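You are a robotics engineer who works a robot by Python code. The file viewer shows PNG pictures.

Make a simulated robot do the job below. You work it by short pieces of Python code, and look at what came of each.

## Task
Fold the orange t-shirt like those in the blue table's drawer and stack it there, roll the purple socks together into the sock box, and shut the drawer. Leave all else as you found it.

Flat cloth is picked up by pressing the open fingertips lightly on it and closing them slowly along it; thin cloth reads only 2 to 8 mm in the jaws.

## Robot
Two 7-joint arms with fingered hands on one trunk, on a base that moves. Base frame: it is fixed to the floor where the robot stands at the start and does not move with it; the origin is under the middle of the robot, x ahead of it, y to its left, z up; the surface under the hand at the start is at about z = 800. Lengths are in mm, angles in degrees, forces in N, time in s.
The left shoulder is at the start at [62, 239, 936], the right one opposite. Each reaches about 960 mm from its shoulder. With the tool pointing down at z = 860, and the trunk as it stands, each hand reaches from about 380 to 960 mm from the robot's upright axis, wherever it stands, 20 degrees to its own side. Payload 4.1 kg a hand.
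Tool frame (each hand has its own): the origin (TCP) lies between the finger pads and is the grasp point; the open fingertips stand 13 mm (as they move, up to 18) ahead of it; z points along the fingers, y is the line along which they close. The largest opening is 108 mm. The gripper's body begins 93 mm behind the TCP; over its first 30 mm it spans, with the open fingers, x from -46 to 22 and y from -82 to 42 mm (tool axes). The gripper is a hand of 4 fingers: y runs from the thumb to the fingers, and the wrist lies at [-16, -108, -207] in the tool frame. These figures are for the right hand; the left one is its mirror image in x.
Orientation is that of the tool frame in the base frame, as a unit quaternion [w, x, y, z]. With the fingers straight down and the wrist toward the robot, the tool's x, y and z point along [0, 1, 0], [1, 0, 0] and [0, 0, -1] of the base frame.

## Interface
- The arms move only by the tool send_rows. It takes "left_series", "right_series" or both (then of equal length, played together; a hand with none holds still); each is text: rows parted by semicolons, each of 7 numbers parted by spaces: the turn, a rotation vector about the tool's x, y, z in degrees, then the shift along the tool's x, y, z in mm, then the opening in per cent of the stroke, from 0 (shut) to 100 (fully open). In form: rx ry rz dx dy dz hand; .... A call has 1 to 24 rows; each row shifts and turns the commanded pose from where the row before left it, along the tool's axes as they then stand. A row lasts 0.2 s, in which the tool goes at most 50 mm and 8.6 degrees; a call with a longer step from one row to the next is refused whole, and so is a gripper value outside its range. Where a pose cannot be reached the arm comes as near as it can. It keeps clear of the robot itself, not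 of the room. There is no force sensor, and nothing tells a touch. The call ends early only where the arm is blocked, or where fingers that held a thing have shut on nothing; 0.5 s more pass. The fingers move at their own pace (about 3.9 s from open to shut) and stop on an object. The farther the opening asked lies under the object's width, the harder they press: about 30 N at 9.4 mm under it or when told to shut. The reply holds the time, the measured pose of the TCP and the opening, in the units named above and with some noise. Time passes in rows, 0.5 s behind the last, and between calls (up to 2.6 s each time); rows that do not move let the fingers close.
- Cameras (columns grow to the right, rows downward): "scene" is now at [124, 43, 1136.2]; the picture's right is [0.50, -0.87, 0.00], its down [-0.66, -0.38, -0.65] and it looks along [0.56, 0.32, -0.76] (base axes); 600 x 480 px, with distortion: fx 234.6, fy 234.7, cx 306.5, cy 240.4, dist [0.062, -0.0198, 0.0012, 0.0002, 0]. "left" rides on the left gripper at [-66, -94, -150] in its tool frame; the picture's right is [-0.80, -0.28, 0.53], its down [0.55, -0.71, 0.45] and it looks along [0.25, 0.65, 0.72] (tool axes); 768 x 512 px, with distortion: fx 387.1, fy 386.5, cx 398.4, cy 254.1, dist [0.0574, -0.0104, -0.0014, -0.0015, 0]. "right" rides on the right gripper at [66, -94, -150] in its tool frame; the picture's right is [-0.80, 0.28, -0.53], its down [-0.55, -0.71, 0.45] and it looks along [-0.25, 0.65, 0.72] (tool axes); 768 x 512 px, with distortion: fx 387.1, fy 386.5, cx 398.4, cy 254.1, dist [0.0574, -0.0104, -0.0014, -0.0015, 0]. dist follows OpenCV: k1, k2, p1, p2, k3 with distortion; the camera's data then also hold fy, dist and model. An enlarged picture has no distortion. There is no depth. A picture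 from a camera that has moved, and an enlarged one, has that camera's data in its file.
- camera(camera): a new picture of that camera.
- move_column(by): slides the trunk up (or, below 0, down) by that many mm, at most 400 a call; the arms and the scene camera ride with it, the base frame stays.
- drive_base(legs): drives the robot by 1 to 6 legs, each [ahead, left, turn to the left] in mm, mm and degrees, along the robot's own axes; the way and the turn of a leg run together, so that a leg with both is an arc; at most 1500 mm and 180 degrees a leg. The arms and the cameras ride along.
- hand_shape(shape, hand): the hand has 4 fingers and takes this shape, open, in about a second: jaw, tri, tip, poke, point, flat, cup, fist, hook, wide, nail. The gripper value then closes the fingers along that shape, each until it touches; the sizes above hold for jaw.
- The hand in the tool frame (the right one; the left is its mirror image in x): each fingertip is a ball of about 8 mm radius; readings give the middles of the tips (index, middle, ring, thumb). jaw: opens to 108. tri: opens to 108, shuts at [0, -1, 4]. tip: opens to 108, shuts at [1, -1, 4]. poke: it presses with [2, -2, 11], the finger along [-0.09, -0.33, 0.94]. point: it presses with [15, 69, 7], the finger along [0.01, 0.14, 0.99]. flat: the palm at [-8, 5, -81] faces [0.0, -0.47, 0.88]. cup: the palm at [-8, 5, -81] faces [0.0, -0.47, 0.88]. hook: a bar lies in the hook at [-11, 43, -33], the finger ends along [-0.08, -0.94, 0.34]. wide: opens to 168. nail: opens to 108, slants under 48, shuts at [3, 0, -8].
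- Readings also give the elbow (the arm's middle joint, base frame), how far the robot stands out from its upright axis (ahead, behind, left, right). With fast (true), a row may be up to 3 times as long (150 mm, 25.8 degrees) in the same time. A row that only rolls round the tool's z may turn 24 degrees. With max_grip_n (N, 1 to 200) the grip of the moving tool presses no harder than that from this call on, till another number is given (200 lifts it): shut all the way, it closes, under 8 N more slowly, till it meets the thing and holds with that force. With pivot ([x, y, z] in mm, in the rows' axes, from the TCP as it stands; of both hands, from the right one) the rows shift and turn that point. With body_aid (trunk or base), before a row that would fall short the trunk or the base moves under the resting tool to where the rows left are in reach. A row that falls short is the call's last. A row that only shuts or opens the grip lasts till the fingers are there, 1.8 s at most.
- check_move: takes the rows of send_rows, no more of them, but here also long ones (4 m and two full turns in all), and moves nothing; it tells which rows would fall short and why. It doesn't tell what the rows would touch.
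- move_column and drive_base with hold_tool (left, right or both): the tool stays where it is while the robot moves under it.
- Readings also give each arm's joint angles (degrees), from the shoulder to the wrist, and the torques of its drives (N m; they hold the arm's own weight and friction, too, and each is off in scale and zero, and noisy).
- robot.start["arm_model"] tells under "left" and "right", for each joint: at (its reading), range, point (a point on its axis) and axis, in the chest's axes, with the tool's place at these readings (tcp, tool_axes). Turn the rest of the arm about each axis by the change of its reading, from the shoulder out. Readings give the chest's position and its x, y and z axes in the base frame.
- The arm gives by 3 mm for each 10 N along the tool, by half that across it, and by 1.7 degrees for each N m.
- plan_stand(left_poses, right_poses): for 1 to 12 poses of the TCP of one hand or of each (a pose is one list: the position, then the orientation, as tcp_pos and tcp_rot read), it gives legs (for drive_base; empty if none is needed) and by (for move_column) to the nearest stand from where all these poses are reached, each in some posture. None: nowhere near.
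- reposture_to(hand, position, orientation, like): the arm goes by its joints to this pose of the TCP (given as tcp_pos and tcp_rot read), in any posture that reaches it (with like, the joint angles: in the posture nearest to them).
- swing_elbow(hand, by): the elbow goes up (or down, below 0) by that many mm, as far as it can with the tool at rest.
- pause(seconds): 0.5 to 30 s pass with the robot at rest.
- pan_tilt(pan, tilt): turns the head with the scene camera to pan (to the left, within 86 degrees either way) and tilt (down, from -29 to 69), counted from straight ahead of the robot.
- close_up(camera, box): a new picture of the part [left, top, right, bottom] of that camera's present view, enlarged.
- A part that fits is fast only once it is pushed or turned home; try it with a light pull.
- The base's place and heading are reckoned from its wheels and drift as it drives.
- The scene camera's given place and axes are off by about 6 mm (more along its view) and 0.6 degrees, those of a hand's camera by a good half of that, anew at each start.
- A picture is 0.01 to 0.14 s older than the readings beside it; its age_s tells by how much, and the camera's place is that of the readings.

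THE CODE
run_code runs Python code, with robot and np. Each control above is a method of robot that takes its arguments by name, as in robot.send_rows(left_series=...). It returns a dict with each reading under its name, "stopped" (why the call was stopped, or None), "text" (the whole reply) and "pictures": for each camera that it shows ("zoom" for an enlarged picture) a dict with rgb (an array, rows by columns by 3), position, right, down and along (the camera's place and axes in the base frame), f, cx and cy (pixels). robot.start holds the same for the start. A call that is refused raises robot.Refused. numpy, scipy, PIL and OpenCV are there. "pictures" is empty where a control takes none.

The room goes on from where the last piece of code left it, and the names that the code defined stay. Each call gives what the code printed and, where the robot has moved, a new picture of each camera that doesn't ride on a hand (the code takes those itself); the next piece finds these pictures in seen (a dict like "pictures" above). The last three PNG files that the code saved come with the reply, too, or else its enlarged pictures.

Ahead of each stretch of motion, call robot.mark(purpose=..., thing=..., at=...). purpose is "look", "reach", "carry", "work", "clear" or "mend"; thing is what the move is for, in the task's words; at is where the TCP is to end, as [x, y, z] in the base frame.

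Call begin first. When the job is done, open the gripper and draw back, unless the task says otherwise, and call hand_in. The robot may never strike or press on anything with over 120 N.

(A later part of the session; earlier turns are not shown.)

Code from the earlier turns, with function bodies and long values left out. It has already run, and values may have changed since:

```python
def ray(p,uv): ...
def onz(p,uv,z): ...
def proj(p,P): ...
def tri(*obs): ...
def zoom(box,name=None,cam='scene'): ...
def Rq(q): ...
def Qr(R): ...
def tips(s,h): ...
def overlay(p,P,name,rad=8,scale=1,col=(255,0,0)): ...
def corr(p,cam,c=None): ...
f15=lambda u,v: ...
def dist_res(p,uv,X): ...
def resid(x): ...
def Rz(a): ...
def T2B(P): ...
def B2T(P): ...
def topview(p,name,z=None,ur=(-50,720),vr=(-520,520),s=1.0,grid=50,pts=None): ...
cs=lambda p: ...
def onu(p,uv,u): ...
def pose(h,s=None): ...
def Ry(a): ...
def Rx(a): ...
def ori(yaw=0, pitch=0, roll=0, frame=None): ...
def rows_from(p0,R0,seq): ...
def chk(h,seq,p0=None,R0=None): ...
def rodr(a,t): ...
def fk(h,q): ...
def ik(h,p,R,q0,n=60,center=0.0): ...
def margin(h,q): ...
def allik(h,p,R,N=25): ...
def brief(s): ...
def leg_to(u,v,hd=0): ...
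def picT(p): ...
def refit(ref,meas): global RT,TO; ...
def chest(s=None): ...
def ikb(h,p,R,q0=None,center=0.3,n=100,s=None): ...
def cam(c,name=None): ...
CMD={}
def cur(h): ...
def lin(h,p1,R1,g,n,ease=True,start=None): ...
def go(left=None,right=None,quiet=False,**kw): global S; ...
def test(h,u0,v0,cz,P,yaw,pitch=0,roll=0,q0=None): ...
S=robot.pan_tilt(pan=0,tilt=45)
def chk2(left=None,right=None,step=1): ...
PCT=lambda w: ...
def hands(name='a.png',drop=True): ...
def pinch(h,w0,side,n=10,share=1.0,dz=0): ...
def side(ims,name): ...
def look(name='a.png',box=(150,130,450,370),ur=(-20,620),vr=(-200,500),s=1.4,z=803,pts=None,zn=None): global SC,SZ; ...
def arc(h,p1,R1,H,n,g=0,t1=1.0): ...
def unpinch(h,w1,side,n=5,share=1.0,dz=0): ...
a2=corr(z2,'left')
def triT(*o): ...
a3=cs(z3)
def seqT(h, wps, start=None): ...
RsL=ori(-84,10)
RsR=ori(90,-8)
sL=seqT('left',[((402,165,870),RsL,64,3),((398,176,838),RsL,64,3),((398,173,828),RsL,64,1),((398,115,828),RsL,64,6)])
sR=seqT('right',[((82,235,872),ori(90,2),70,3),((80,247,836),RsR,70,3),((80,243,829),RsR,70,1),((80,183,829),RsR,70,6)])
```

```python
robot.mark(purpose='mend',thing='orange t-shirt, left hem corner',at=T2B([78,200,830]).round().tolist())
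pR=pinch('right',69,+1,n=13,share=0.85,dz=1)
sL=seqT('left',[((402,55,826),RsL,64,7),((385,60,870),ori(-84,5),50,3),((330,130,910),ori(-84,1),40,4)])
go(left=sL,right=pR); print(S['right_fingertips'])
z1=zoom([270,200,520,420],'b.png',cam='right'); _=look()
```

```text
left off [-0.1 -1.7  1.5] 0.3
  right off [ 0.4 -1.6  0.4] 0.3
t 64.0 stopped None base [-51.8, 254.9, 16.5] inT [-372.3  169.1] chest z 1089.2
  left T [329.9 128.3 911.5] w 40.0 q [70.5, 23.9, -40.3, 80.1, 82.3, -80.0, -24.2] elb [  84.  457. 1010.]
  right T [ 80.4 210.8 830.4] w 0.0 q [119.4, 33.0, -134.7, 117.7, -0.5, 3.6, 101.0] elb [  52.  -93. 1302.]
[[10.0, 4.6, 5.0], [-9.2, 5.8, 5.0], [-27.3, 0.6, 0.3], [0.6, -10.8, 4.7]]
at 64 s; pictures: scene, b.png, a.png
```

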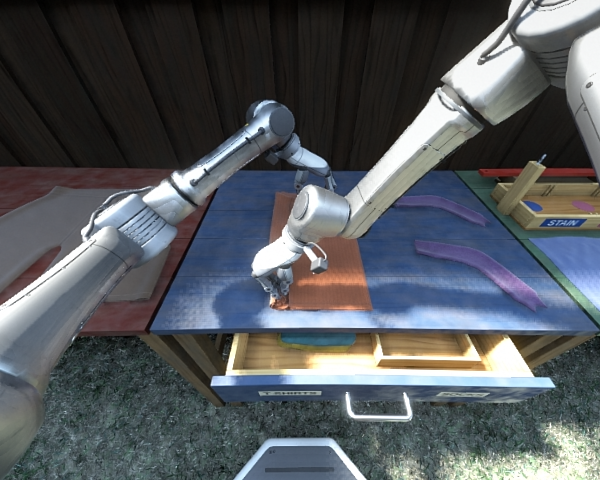

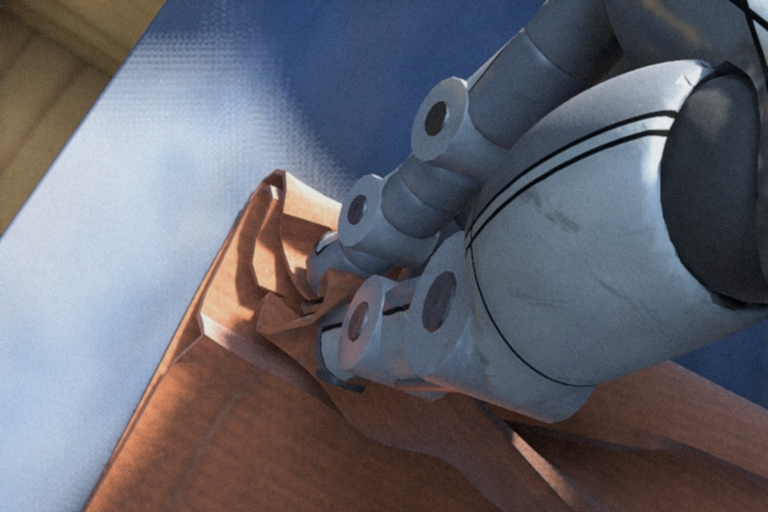

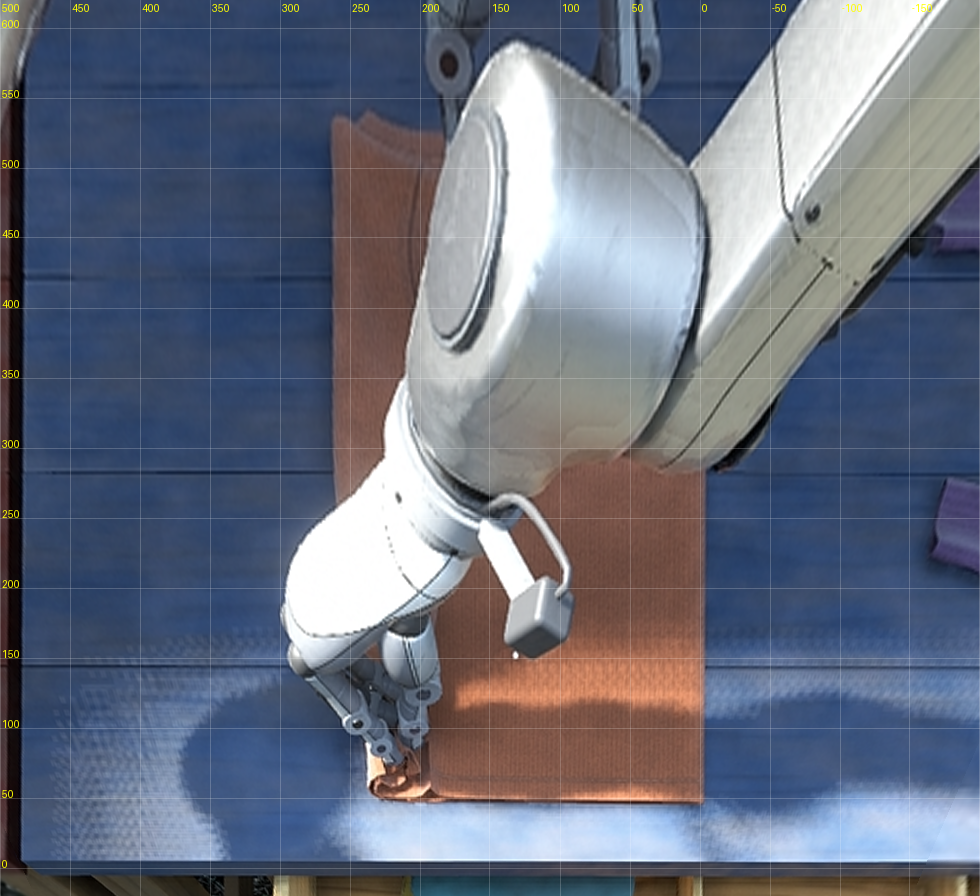

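```python
sR=seqT('right',[((80,222,860),ori(90,-4),0,3),((80,255,890),ori(90,0),0,4),((80,280,897),ori(90,0),0,3)])
go(right=sR)
z1=zoom([200,200,620,512],'b.png',cam='right'); _=look(); z0=zoom([225,230,325,320],'c.png')
```

```text
right off [ 0.2 -0.7  0. ] 0.2
t 66.9 stopped None base [-51.8, 254.9, 16.5] inT [-372.3  169.1] chest z 1089.2
  left T [329.6 128.8 911.7] w 40.0 q [70.5, 23.9, -40.3, 80.0, 82.3, -80.0, -24.3] elb [  84.  456. 1011.]
  right T [ 80.2 279.3 897. ] w 0.0 q [121.7, 33.5, -126.3, 115.7, 4.0, 5.6, 102.5] elb [  42.  -88. 1319.]
at 67 s; pictures: scene, b.png, a.png, c.png
```

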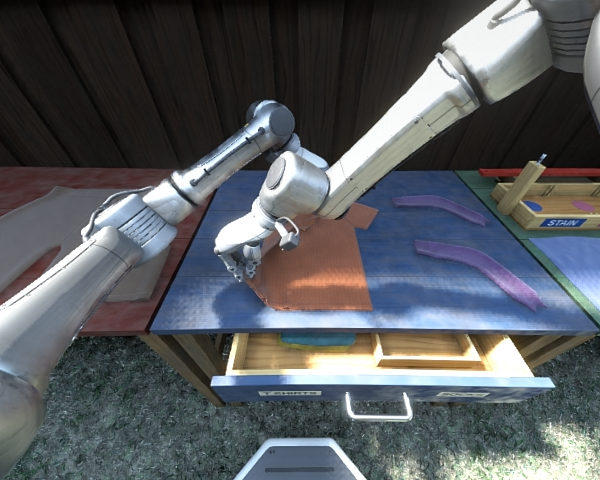

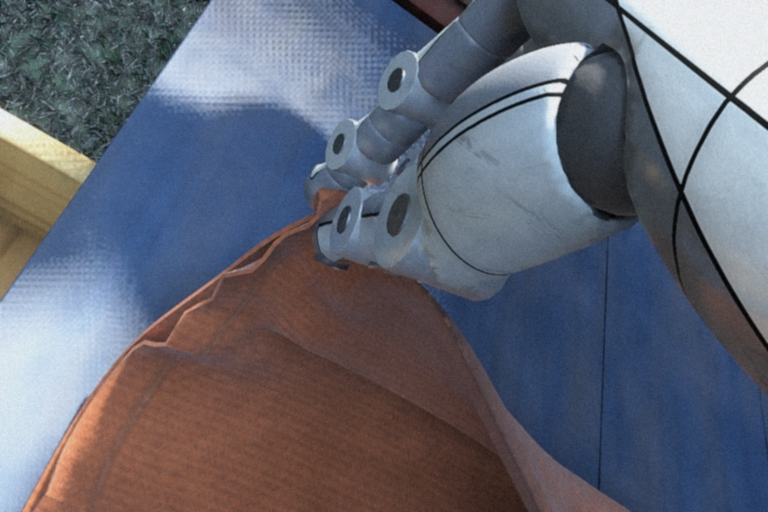

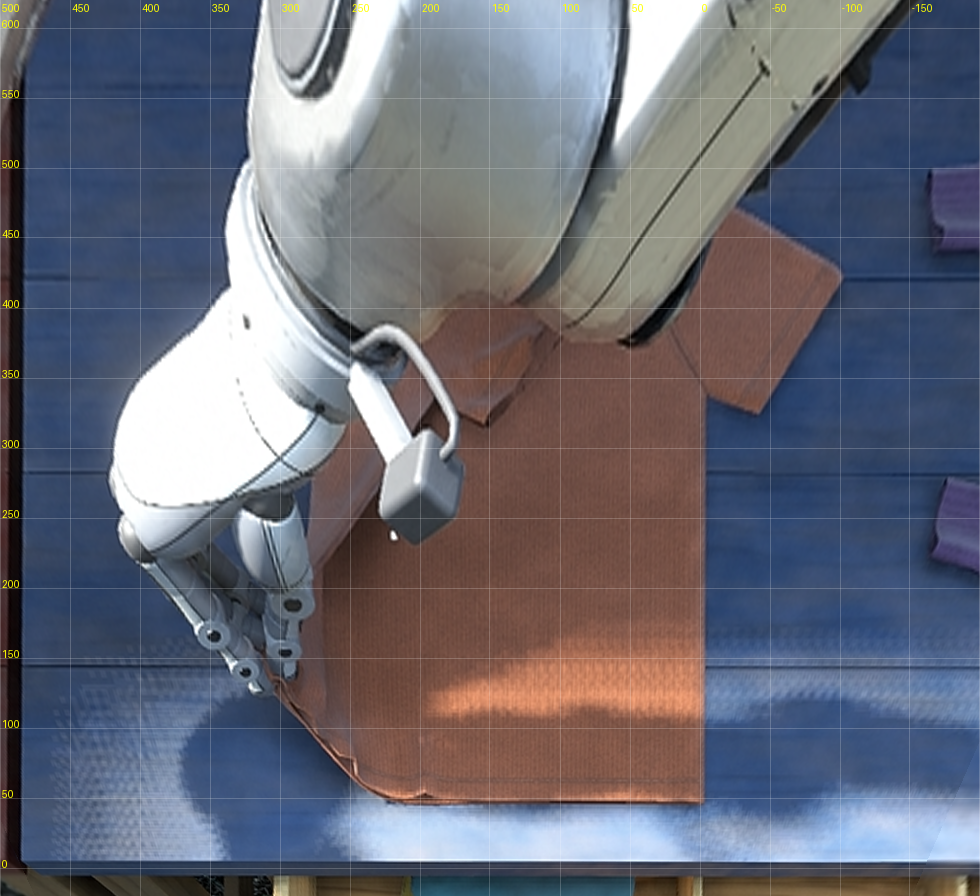

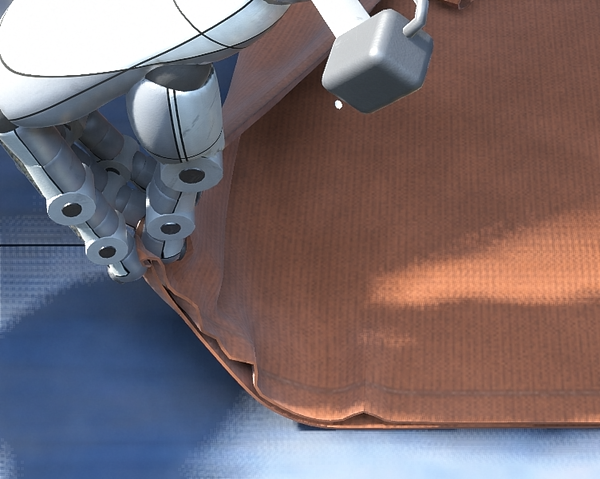

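```python
sR=seqT('right',[((79,280,875),ori(90,7),0,2),((78,258,862),ori(90,18),0,3),((77,222,845),ori(90,30),0,3),((76,192,825),ori(90,36),0,3)])
print(chk2(right=sR))
go(right=sR)
z1=zoom([200,200,620,512],'b.png',cam='right'); _=look()
```

```text
every row is in reach
  right off [ 0.5 -1.3  0.1] 0.3
t 70.7 stopped None base [-51.8, 254.9, 16.5] inT [-372.3  169.1] chest z 1089.1
  left T [329.6 127.7 911.7] w 40.0 q [70.6, 23.9, -40.3, 79.9, 82.3, -80.0, -24.3] elb [  84.  456. 1010.]
  right T [ 76.5 190.7 825.1] w 0.0 q [55.1, 56.1, -84.1, 117.0, -19.1, 12.8, 77.5] elb [ -25. -329.  991.]
at 71 s; pictures: scene, b.png, a.png
```

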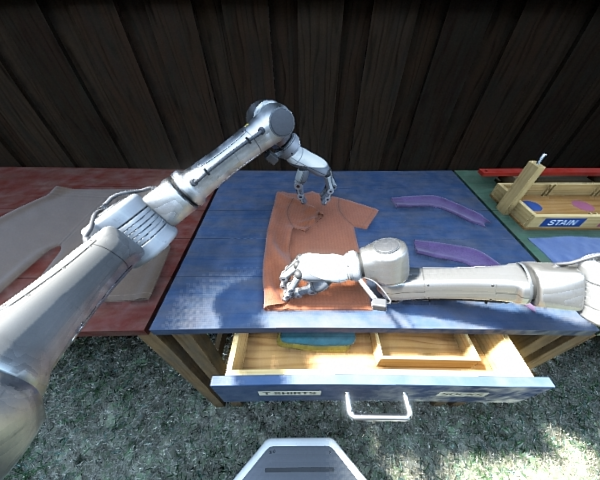

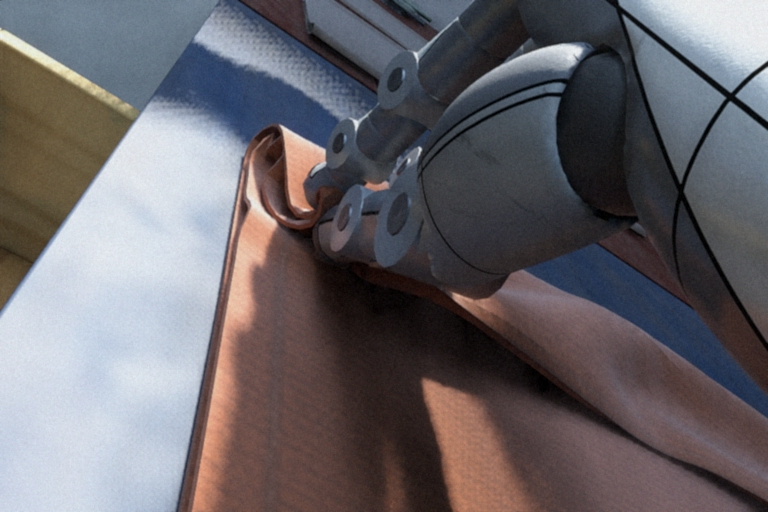

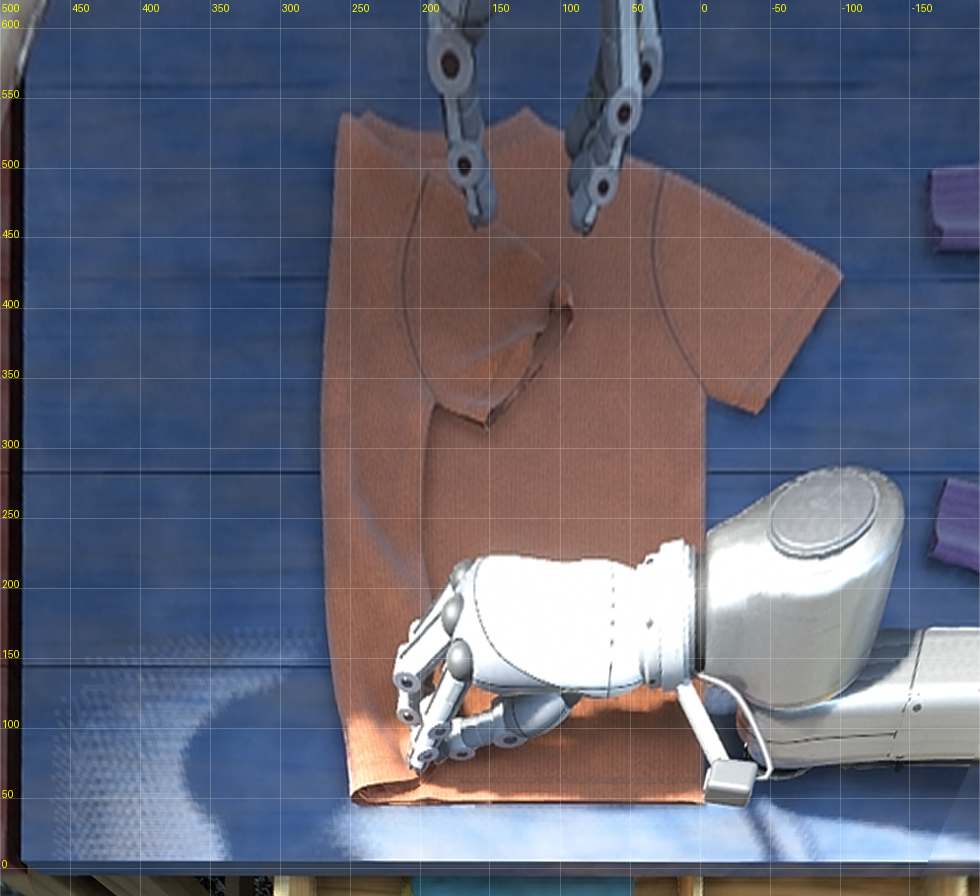

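```python
sR=seqT('right',[((77,225,858),ori(90,28),0,2),((79,270,872),ori(90,18),0,2),((80,312,862),ori(90,12),0,3),((79,280,850),ori(90,22),0,2),((77,245,842),ori(90,32),0,2),((76,216,827),ori(90,36),0,3)])
go(right=sR)
z1=zoom([200,200,620,512],'b.png',cam='right'); _=look()
```

```text
right off [ 0.  -1.7  0.2] 0.3
t 74.0 stopped None base [-51.8, 254.9, 16.5] inT [-372.3  169.1] chest z 1089.1
  left T [329.6 127.7 911.7] w 40.0 q [70.6, 23.9, -40.3, 79.9, 82.3, -80.0, -24.3] elb [  84.  456. 1010.]
  right T [ 76.  214.3 827.2] w 0.0 q [57.2, 53.1, -85.4, 116.6, -19.9, 9.8, 79.3] elb [  -9. -311.  990.]
at 74 s; pictures: scene, b.png, a.png
```

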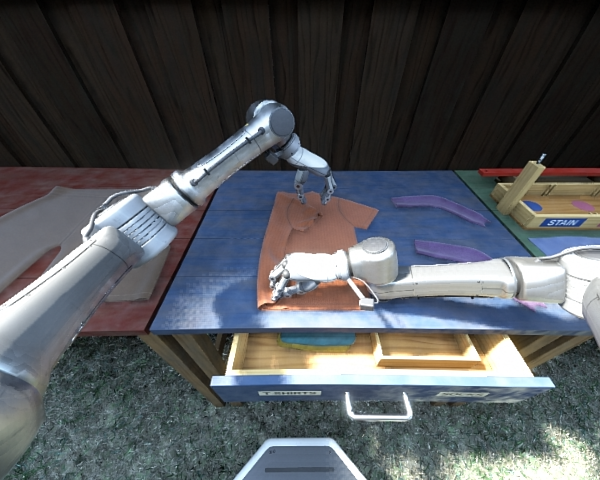

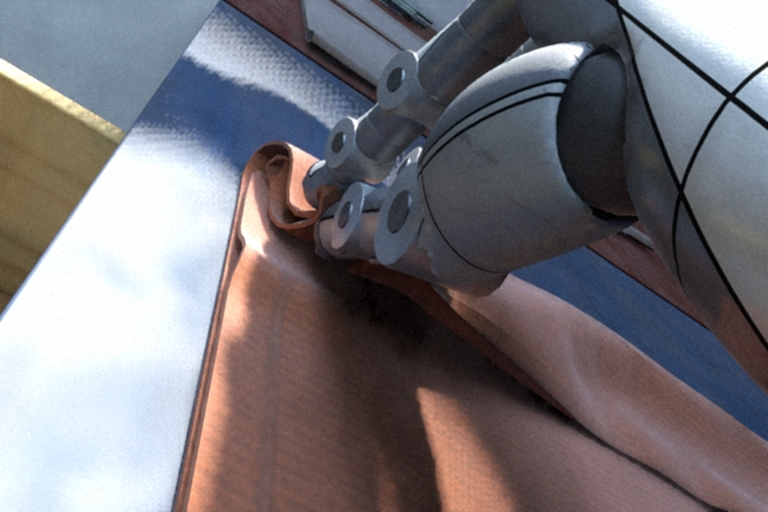

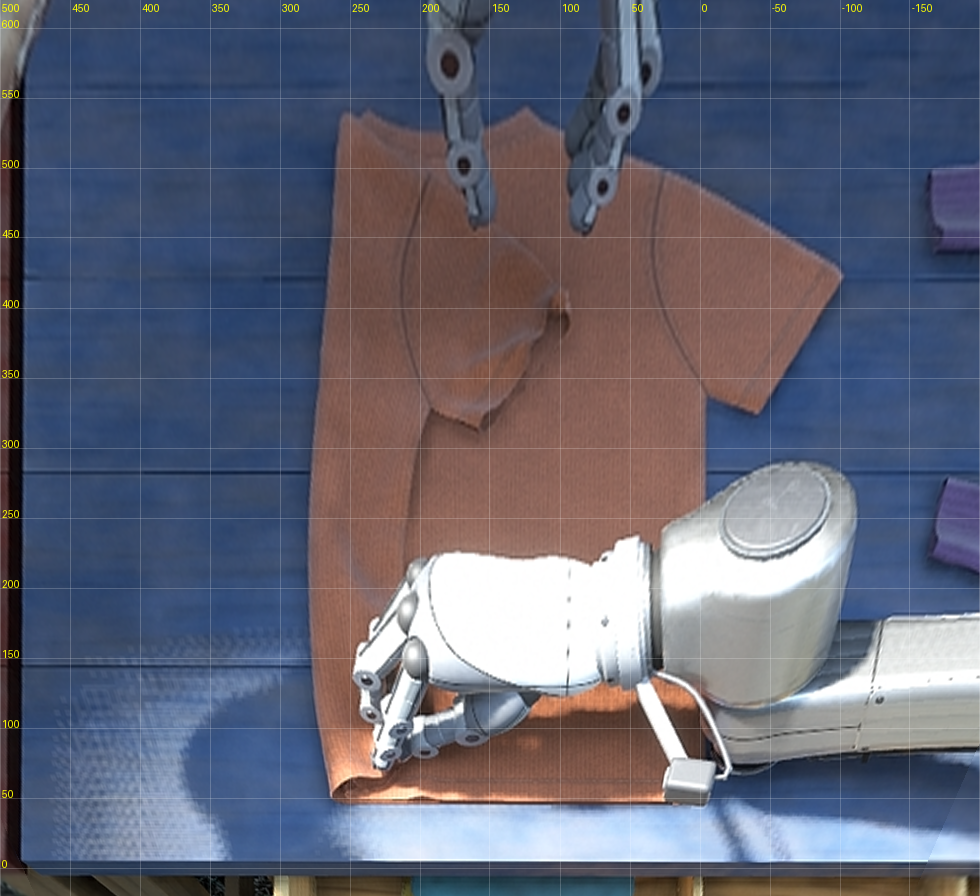

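```python
robot.mark(purpose='clear',thing='orange t-shirt, left hem corner',at=T2B([150,-30,890]).round().tolist())
R36=ori(90,36)
sR=seqT('right',[((76,214,827),R36,10,1),((76,208,826),R36,16,2),((76,175,825),R36,16,3),((90,110,865),ori(90,28),34,3),((170,-50,890),ori(88,18),34,6)])
sL=[cur('left')+(PCT(40),)]*7+seqT('left',[((230,190,905),ori(-87,1),28,8)])
print(chk2(sL,sR))
go(left=sL,right=sR)
_=look(); HP=hands('c.png')
```

```text
every row is in reach
  left off [ 0.2 -2.   1.4] 0.3
  right off [-0.3 -1.6 -0.2] 0.2
t 78.2 stopped None base [-51.8, 254.9, 16.5] inT [-372.3  169.1] chest z 1089.7
  left T [230.2 188.  906.4] w 24.9 q [59.9, 35.8, -37.8, 107.1, 85.2, -81.9, -15.0] elb [ 45. 551. 975.]
  right T [169.7 -51.6 889.8] w 34.2 q [71.8, 80.5, -90.3, 101.3, -22.4, 46.6, 86.7] elb [ -94. -400. 1141.]
at 78 s; pictures: scene, a.png, c.png
```

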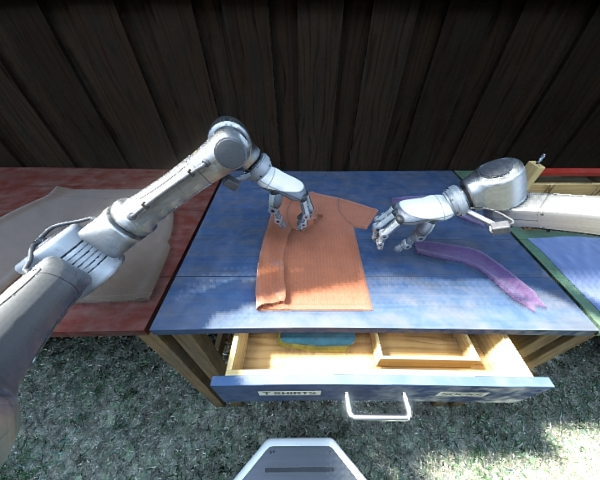

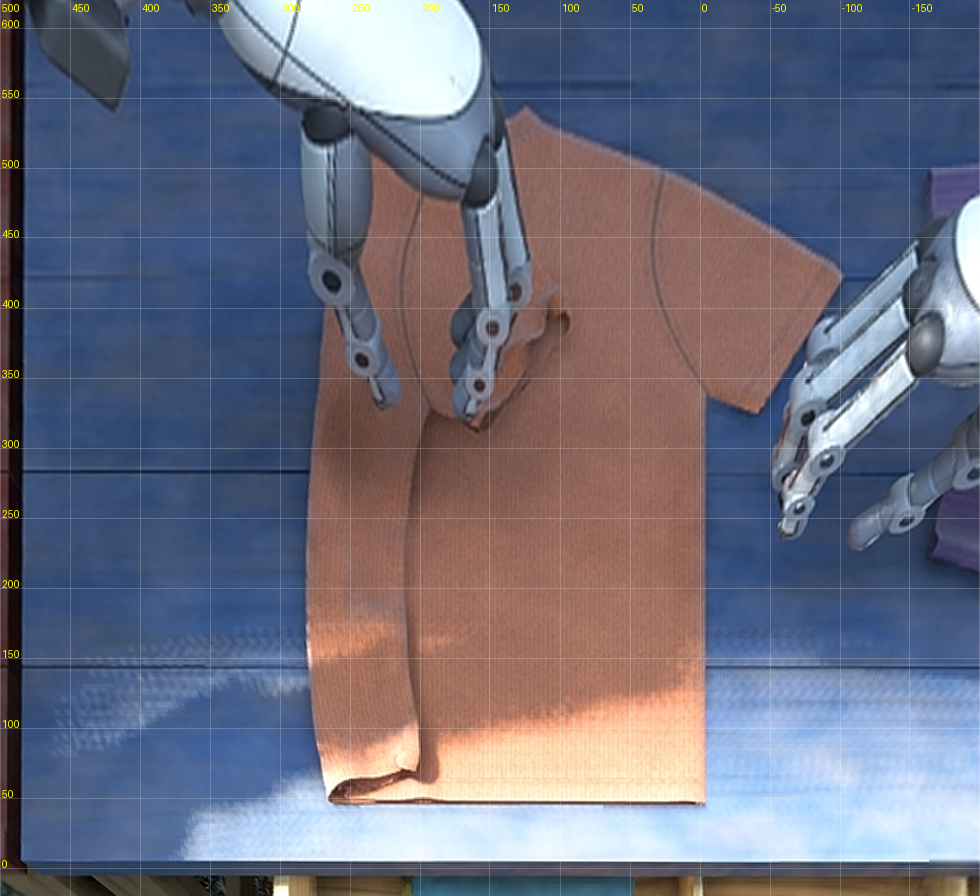

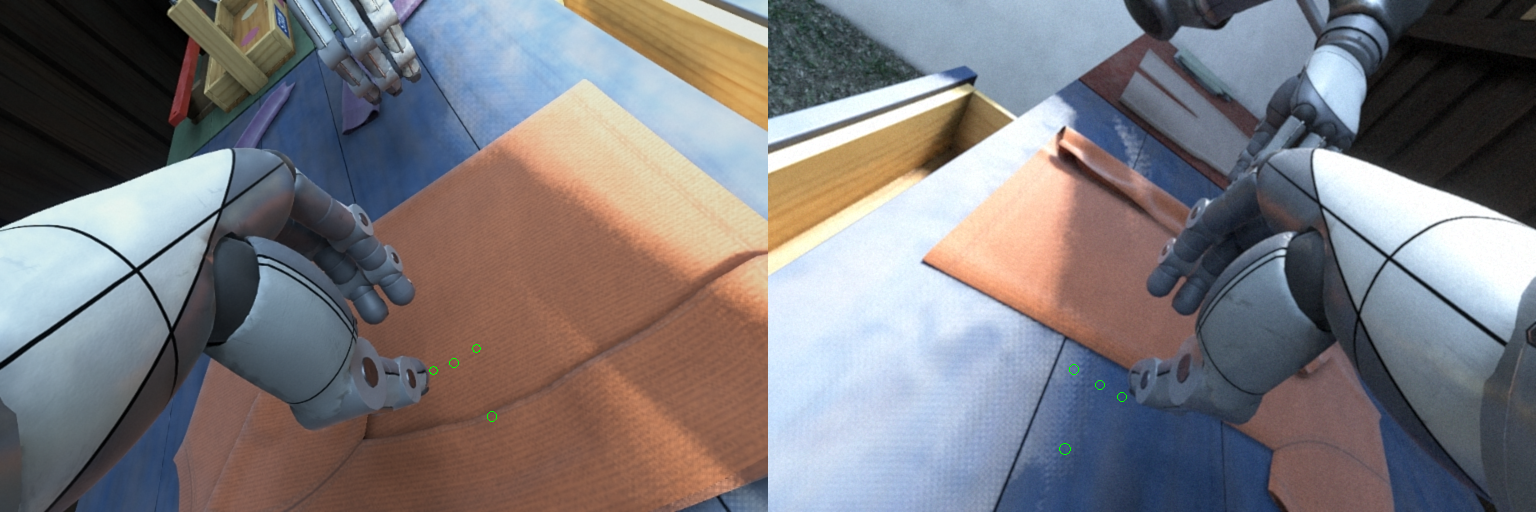

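```python
def jpath(h,q1,n=7):
    c,A=chest(); q0=np.array(S[h+'_joint angles']); out=[]
    for t in np.linspace(0,1,n):
        p,R,P,_=fk(h,q0+(q1-q0)*t); out.append(B2T(A@p+c).round().tolist())
    return out
RR=ori(84,1); gR=np.array([409,-62.,0])
q,e,J=ikb('right',T2B(gR+[0,0,870]),RR,[64,53,-48,78,95,-67,-28]); print(q,e,jpath('right',q))
```

```text
[ 73.4  39.3 -46.3  50.2 103.3 -82.9 -62.4] 0.00012680295677615846 [[168.0, -54.0, 892.0], [345.0, -40.0, 981.0], [476.0, -96.0, 1044.0], [541.0, -170.0, 1037.0], [539.0, -197.0, 970.0], [488.0, -153.0, 898.0], [409.0, -62.0, 870.0]]
at 78 s; pictures: none, as the robot has not moved
```

```python
robot.mark(purpose='reach',thing='orange t-shirt, right sleeve and hem corner',at=T2B(gR+[0,0,813]).round().tolist())
S=robot.reposture_to(hand='right',position=T2B(gR+[0,0,870]).tolist(),orientation=Qr(RR),like=q.tolist()); CMD.pop('right',None)
RL=ori(-90,0); gL=np.array([72,25.,0])
aL=lin('left',T2B(gL+[0,0,842]),RL,PCT(30),8); aR=lin('right',T2B(gR+[0,0,842]),RR,PCT(34),8)
print(chk2(aL,aR))
go(left=aL,right=aR)
HP=hands()
topview(HP['left'],'b.png',z=803,ur=(0,240),vr=(-80,160),s=2.2,grid=20,pts=B2T(tips(S,'left')))
topview(HP['right'],'c.png',z=803,ur=(280,520),vr=(-160,80),s=2.2,grid=20,pts=B2T(tips(S,'right')))
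print(B2T(tips(S,'left')),B2T(tips(S,'right')))
```

```text
every row is in reach
  left off [-0.2 -1.   1.3] 0.2
  right off [-0.3  0.4 -0.5] 0.1
t 84.5 stopped None base [-51.8, 254.9, 16.5] inT [-372.3  169.1] chest z 1089.1
  left T [ 71.8  24.  843.3] w 27.0 q [57.5, 18.5, -55.5, 121.7, 61.7, -79.7, 10.0] elb [ 46. 443. 911.]
  right T [408.7 -61.6 841.5] w 34.2 q [70.2, 38.5, -43.6, 51.4, 100.4, -82.3, -62.9] elb [  67. -211. 1041.]
[[ 63.    2.3 838.7]
 [ 82.2   2.5 838. ]
 [ 99.1  -0.6 842.9]
 [ 72.8  47.8 840.8]] [[401.  -36.1 837.8]
 [419.9 -37.7 837.9]
 [438.2 -39.2 842.1]
 [407.7 -86.1 838.5]]
at 84 s; pictures: scene, a.png, b.png, c.png
```

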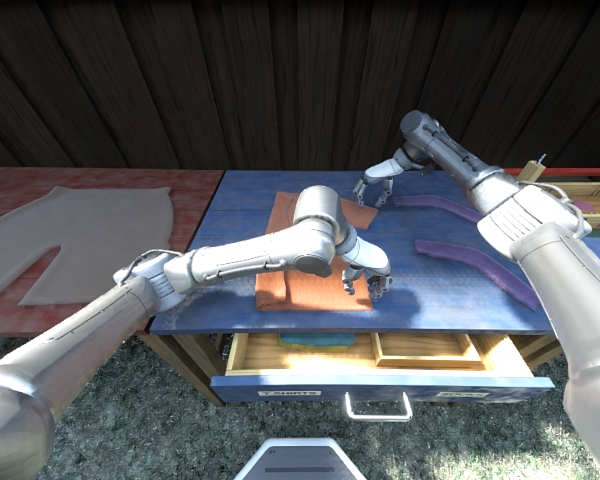

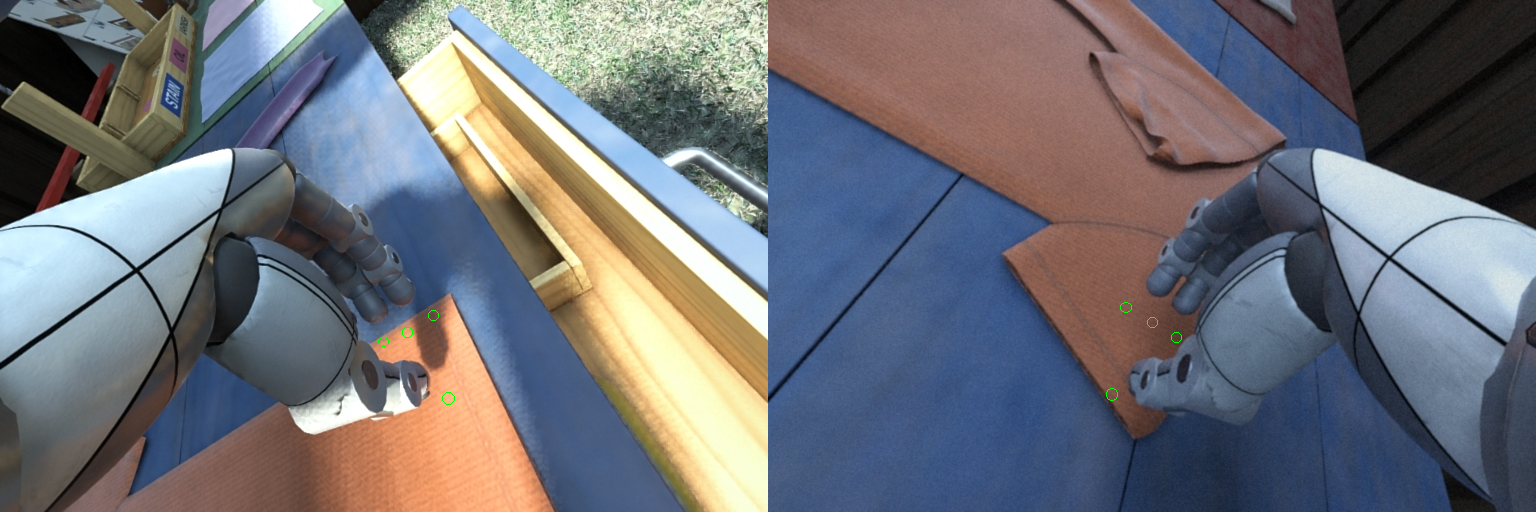

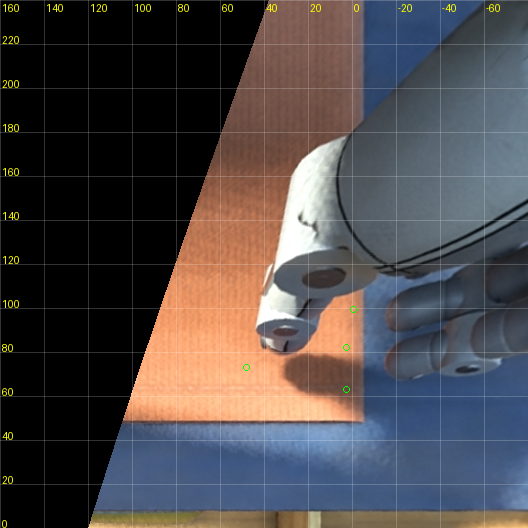

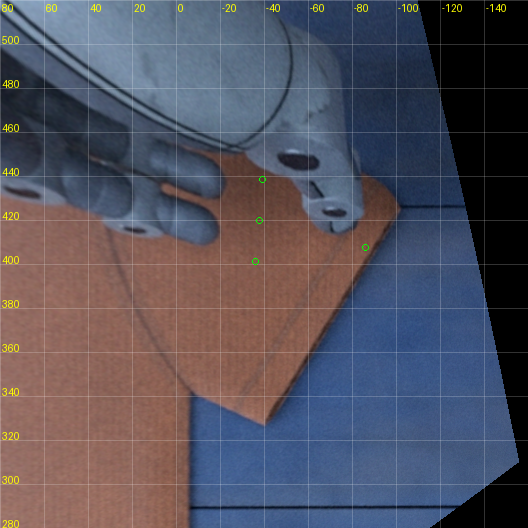

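```python
RL=ori(-90,2.5)
dL=lin('left',T2B(gL+[0,-4,810.3]),RL,PCT(30),4); dR=lin('right',T2B(gR+[0,1,812]),RR,PCT(34),4)
go(left=dL,right=dR)
robot.mark(purpose='work',thing='orange t-shirt, right side',at=T2B([410,190,832]).round().tolist())
go(left=pinch('left',28,-1,n=8,share=1.4),right=pinch('right',34,+1,n=8,share=0.9)); print(S['left_fingertips'],S['right_fingertips'])
z1=zoom([280,230,520,450],cam='left'); z2=zoom([270,230,510,450],cam='right'); side([z1,z2],'b.png'); _=look()
```

```text
left off [-0.5 -1.2  5. ] 0.5
  right off [-0.3  0.2  2.7] 0.3
t 85.7 stopped None base [-51.8, 254.9, 16.5] inT [-372.3  169.1] chest z 1089.5
  left T [ 71.5  19.8 815.3] w 27.8 q [53.9, 18.5, -57.4, 120.4, 58.9, -75.8, 6.8] elb [ 32. 449. 890.]
  right T [408.7 -60.8 814.7] w 34.8 q [68.8, 36.9, -43.6, 49.3, 99.3, -80.9, -65.2] elb [  67. -205. 1028.]
  left off [-0.5 -1.6  3.7] 0.2
  right off [-0.7 -0.2  1.8] 0.1
t 88.0 stopped None base [-51.8, 255.0, 16.5] inT [-372.3  169.2] chest z 1089.2
  left T [ 71.5  39.  814. ] w 0.0 q [51.9, 20.7, -56.0, 122.7, 59.5, -76.1, 5.8] elb [ 25. 467. 884.]
  right T [409.9 -46.  813.8] w 4.1 q [68.9, 35.9, -43.7, 49.7, 98.8, -80.3, -64.0] elb [  69. -198. 1026.]
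[[-9.3, 10.6, 5.0], [11.1, 1.1, 0.3], [27.0, 3.4, 0.7], [-3.4, 3.6, -2.1]] [[11.5, 9.6, 4.1], [-8.9, 9.2, 3.3], [-26.7, 6.0, -0.4], [3.4, 0.0, -1.7]]
at 89 s; pictures: scene, b.png, a.png
```

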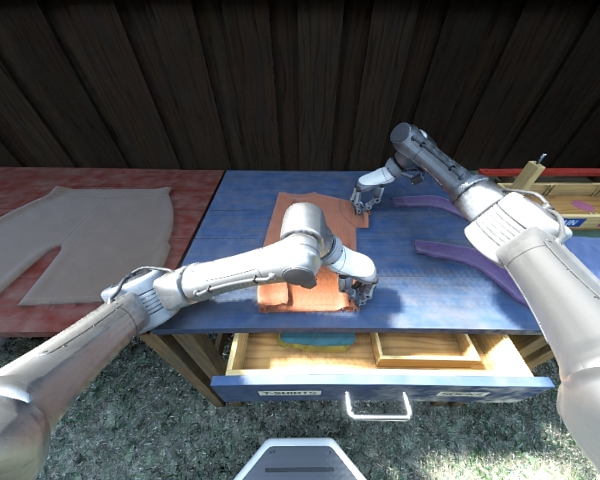

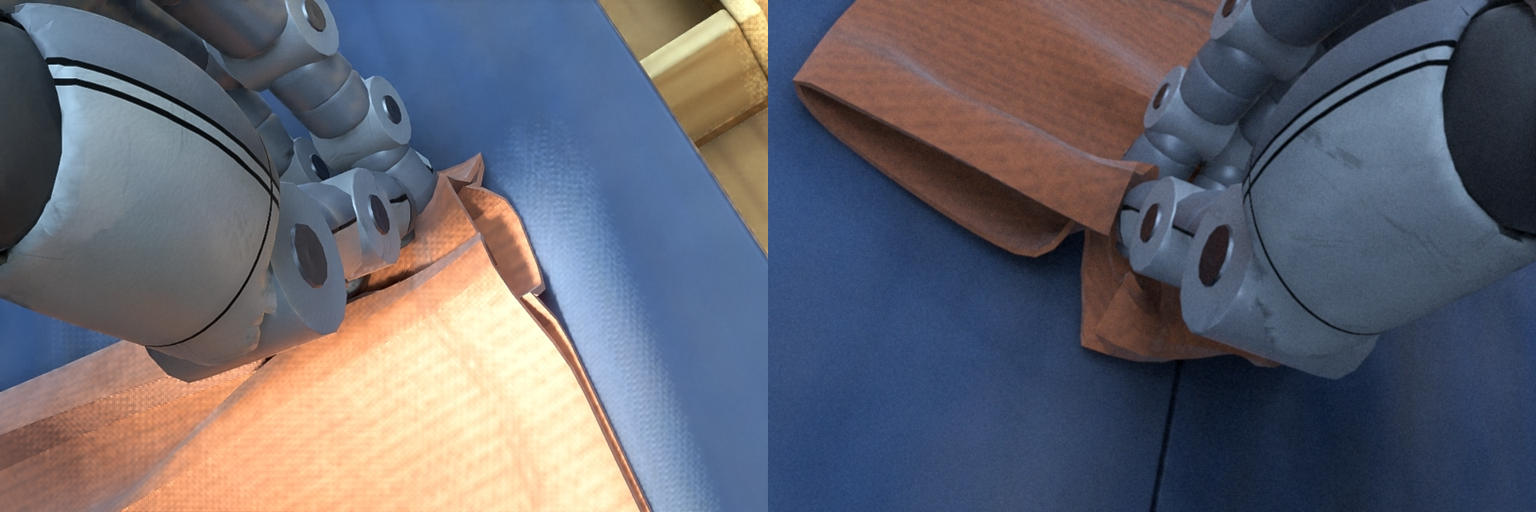

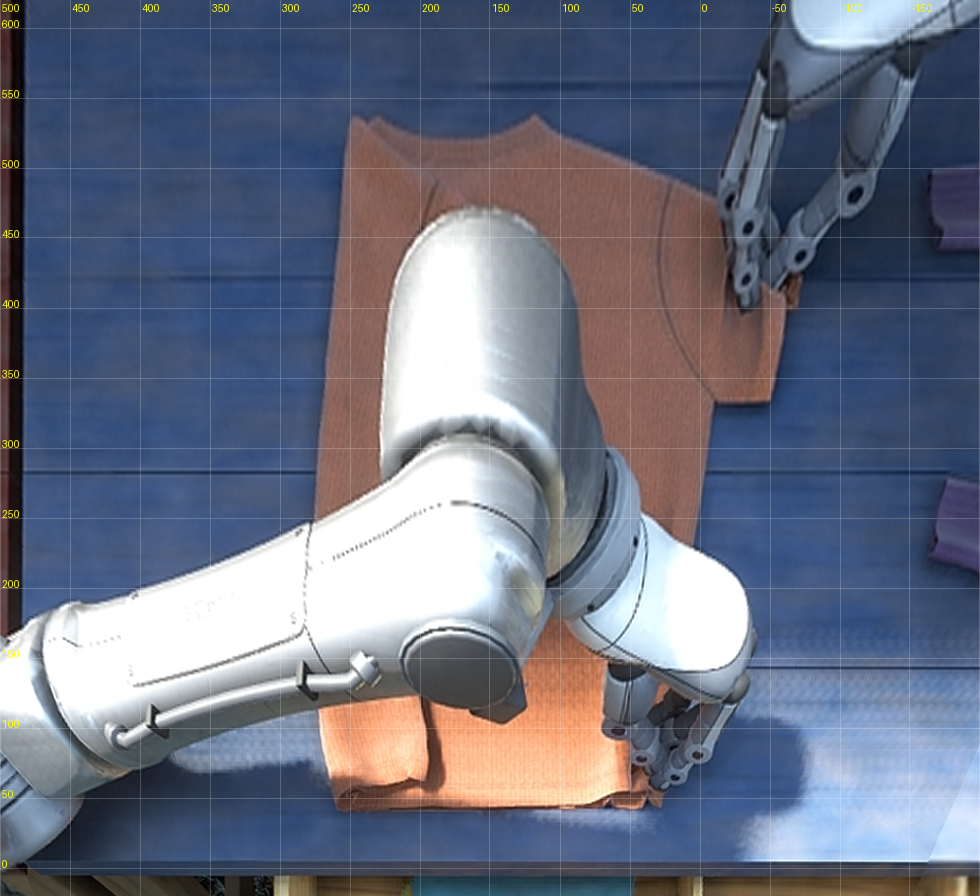

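```python
fL=arc('left',T2B([70,113,826]),ori(-90,33),36,15); fR=arc('right',T2B([408,176,834]),RR,85,15)
print(chk2(fL,fR))
go(left=fL[:5],right=fR[:5])
z1=zoom([200,200,620,512],cam='left'); z2=zoom([170,200,590,512],cam='right'); side([z1,z2],'b.png')
```

```text
every row is in reach
  left off [ 0.2 -1.1  1.4] 0.2
  right off [-0.8  0.3  1.2] 0.1
t 90.3 stopped None base [-51.8, 254.9, 16.5] inT [-372.3  169.1] chest z 1089.4
  left T [ 71.7  55.7 844.6] w 0.0 q [47.9, 24.9, -50.5, 128.1, 61.4, -70.9, 3.3] elb [  9. 501. 874.]
  right T [409.2   4.4 887.5] w 0.9 q [74.1, 36.4, -44.9, 56.2, 100.0, -81.3, -54.0] elb [  77. -191. 1060.]
at 91 s; pictures: scene, b.png
```

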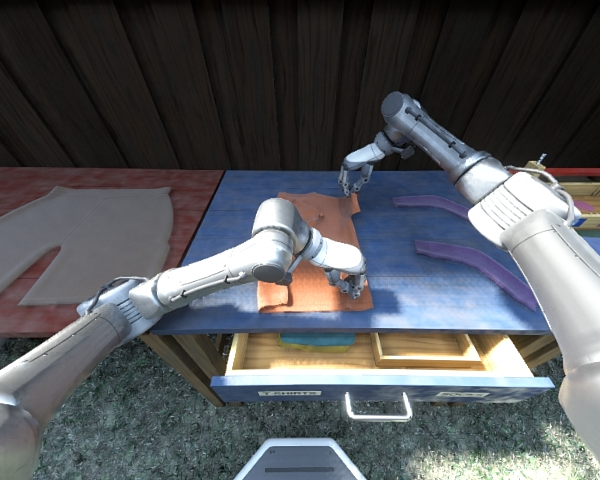

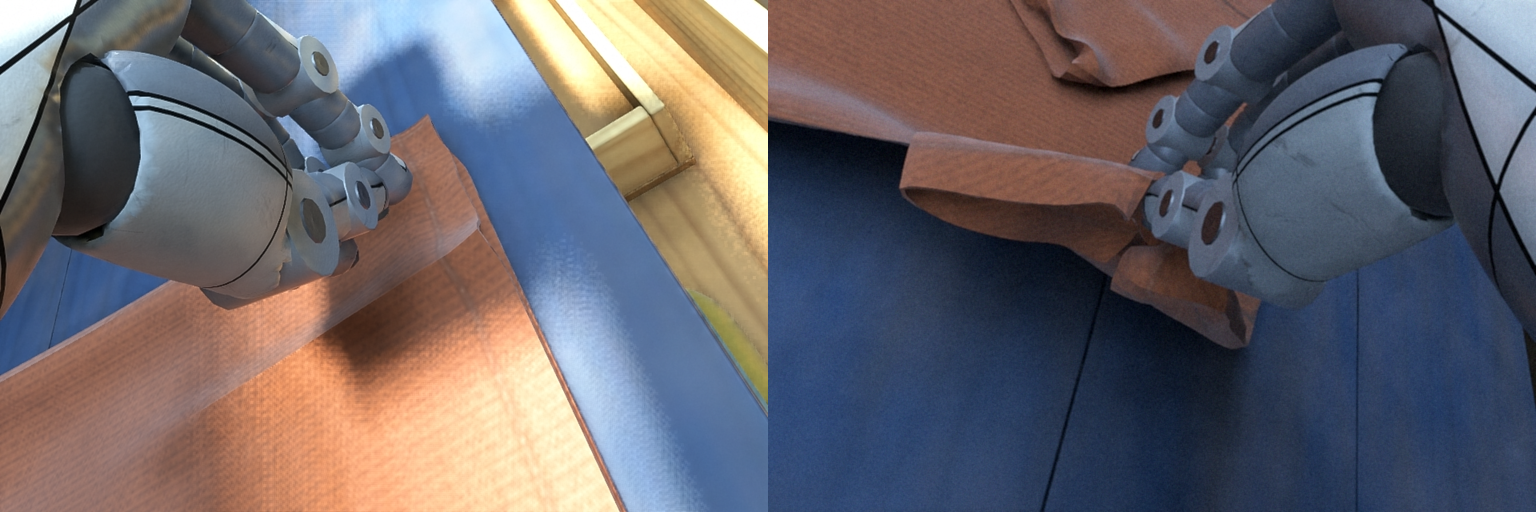

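```python
robot.mark(purpose='work',thing='orange t-shirt, right side',at=T2B([408,176,834]).round().tolist())
sL=lin('left',T2B([80,25,875]),ori(-90,5),PCT(50),10)
go(left=sL,right=fR[5:])
_=look(zn='b.png'); HP=hands('c.png')
```

```text
left off [-0.1 -0.9  1.2] 0.3
  right off [-0.3  0.8  0.1] 0.3
t 93.1 stopped None base [-51.8, 254.9, 16.5] inT [-372.3  169.1] chest z 1088.5
  left T [ 79.9  24.1 876.2] w 50.8 q [57.8, 20.0, -51.4, 123.0, 64.5, -77.2, 8.8] elb [ 49. 453. 917.]
  right T [407.7 176.8 834.1] w 0.6 q [76.6, 19.5, -49.4, 49.6, 93.4, -71.4, -47.5] elb [  94.  -80. 1036.]
at 94 s; pictures: scene, b.png, a.png, c.png
```

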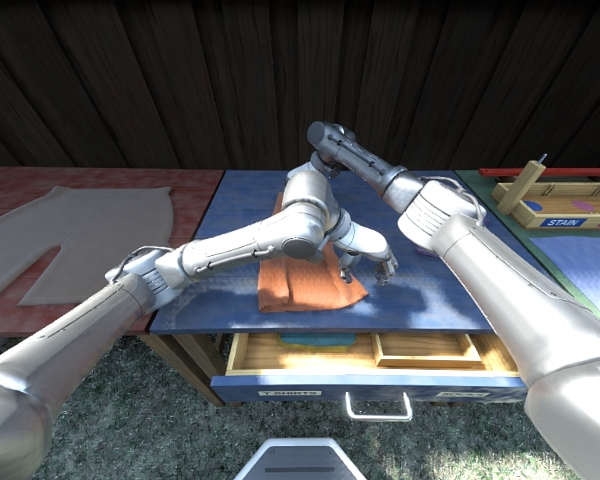

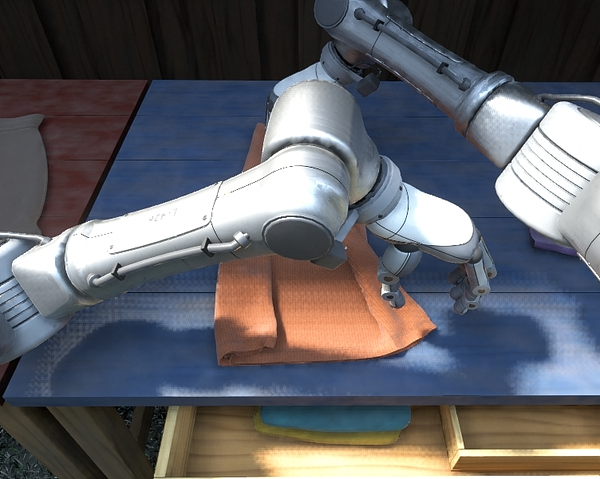

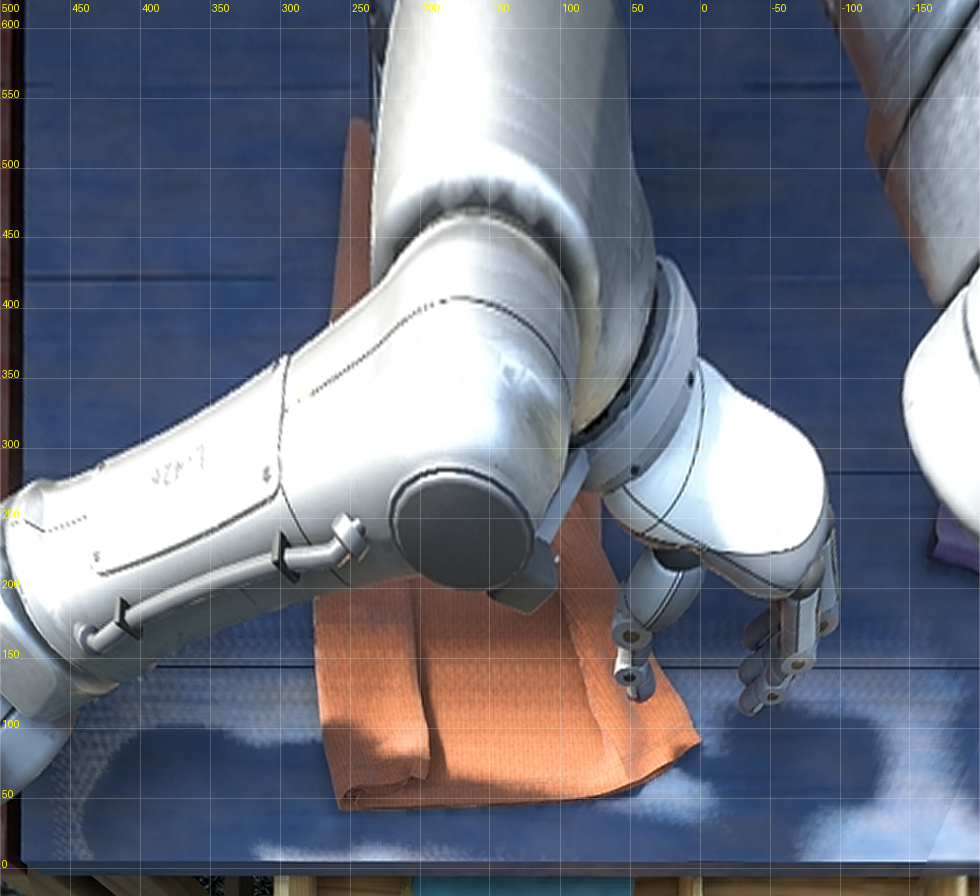

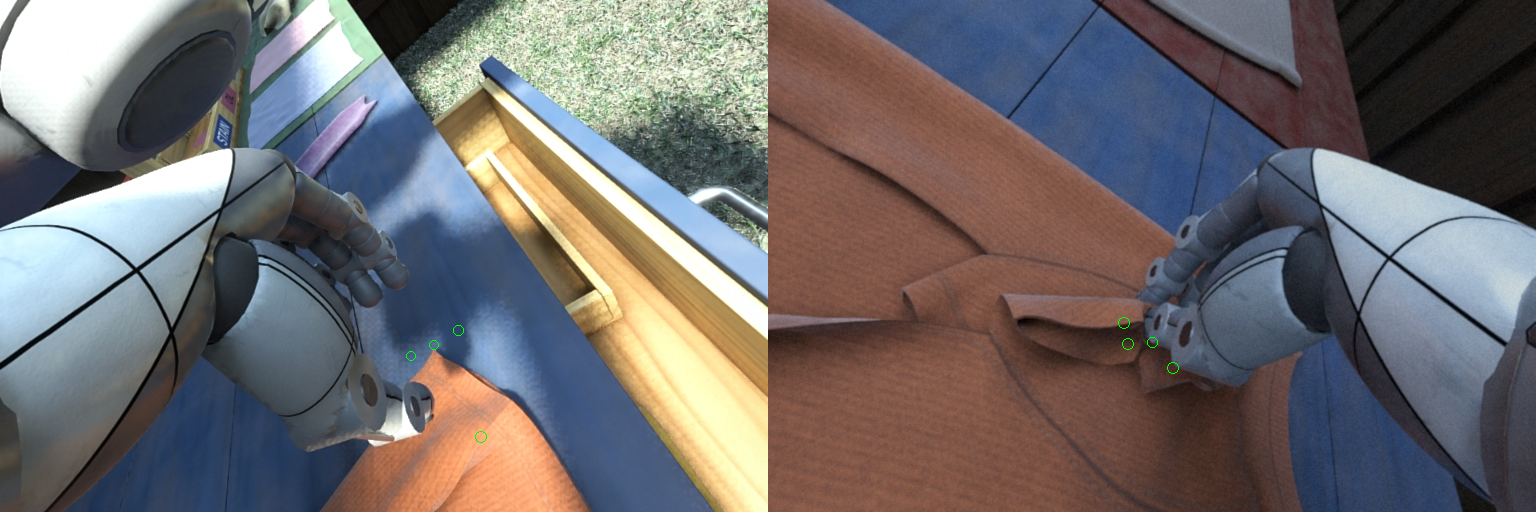

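```python
z0=zoom([315,250,395,320],'a.png'); z1=zoom([300,320,600,512],'b.png',cam='left')
print(triT((SZ,(437,327)),(HP['left'],(435,349))))
```

```text
(array([ 87.6,  -0. , 809. ]), [0.6, 0.6])
at 94 s; pictures: a.png, b.png
```

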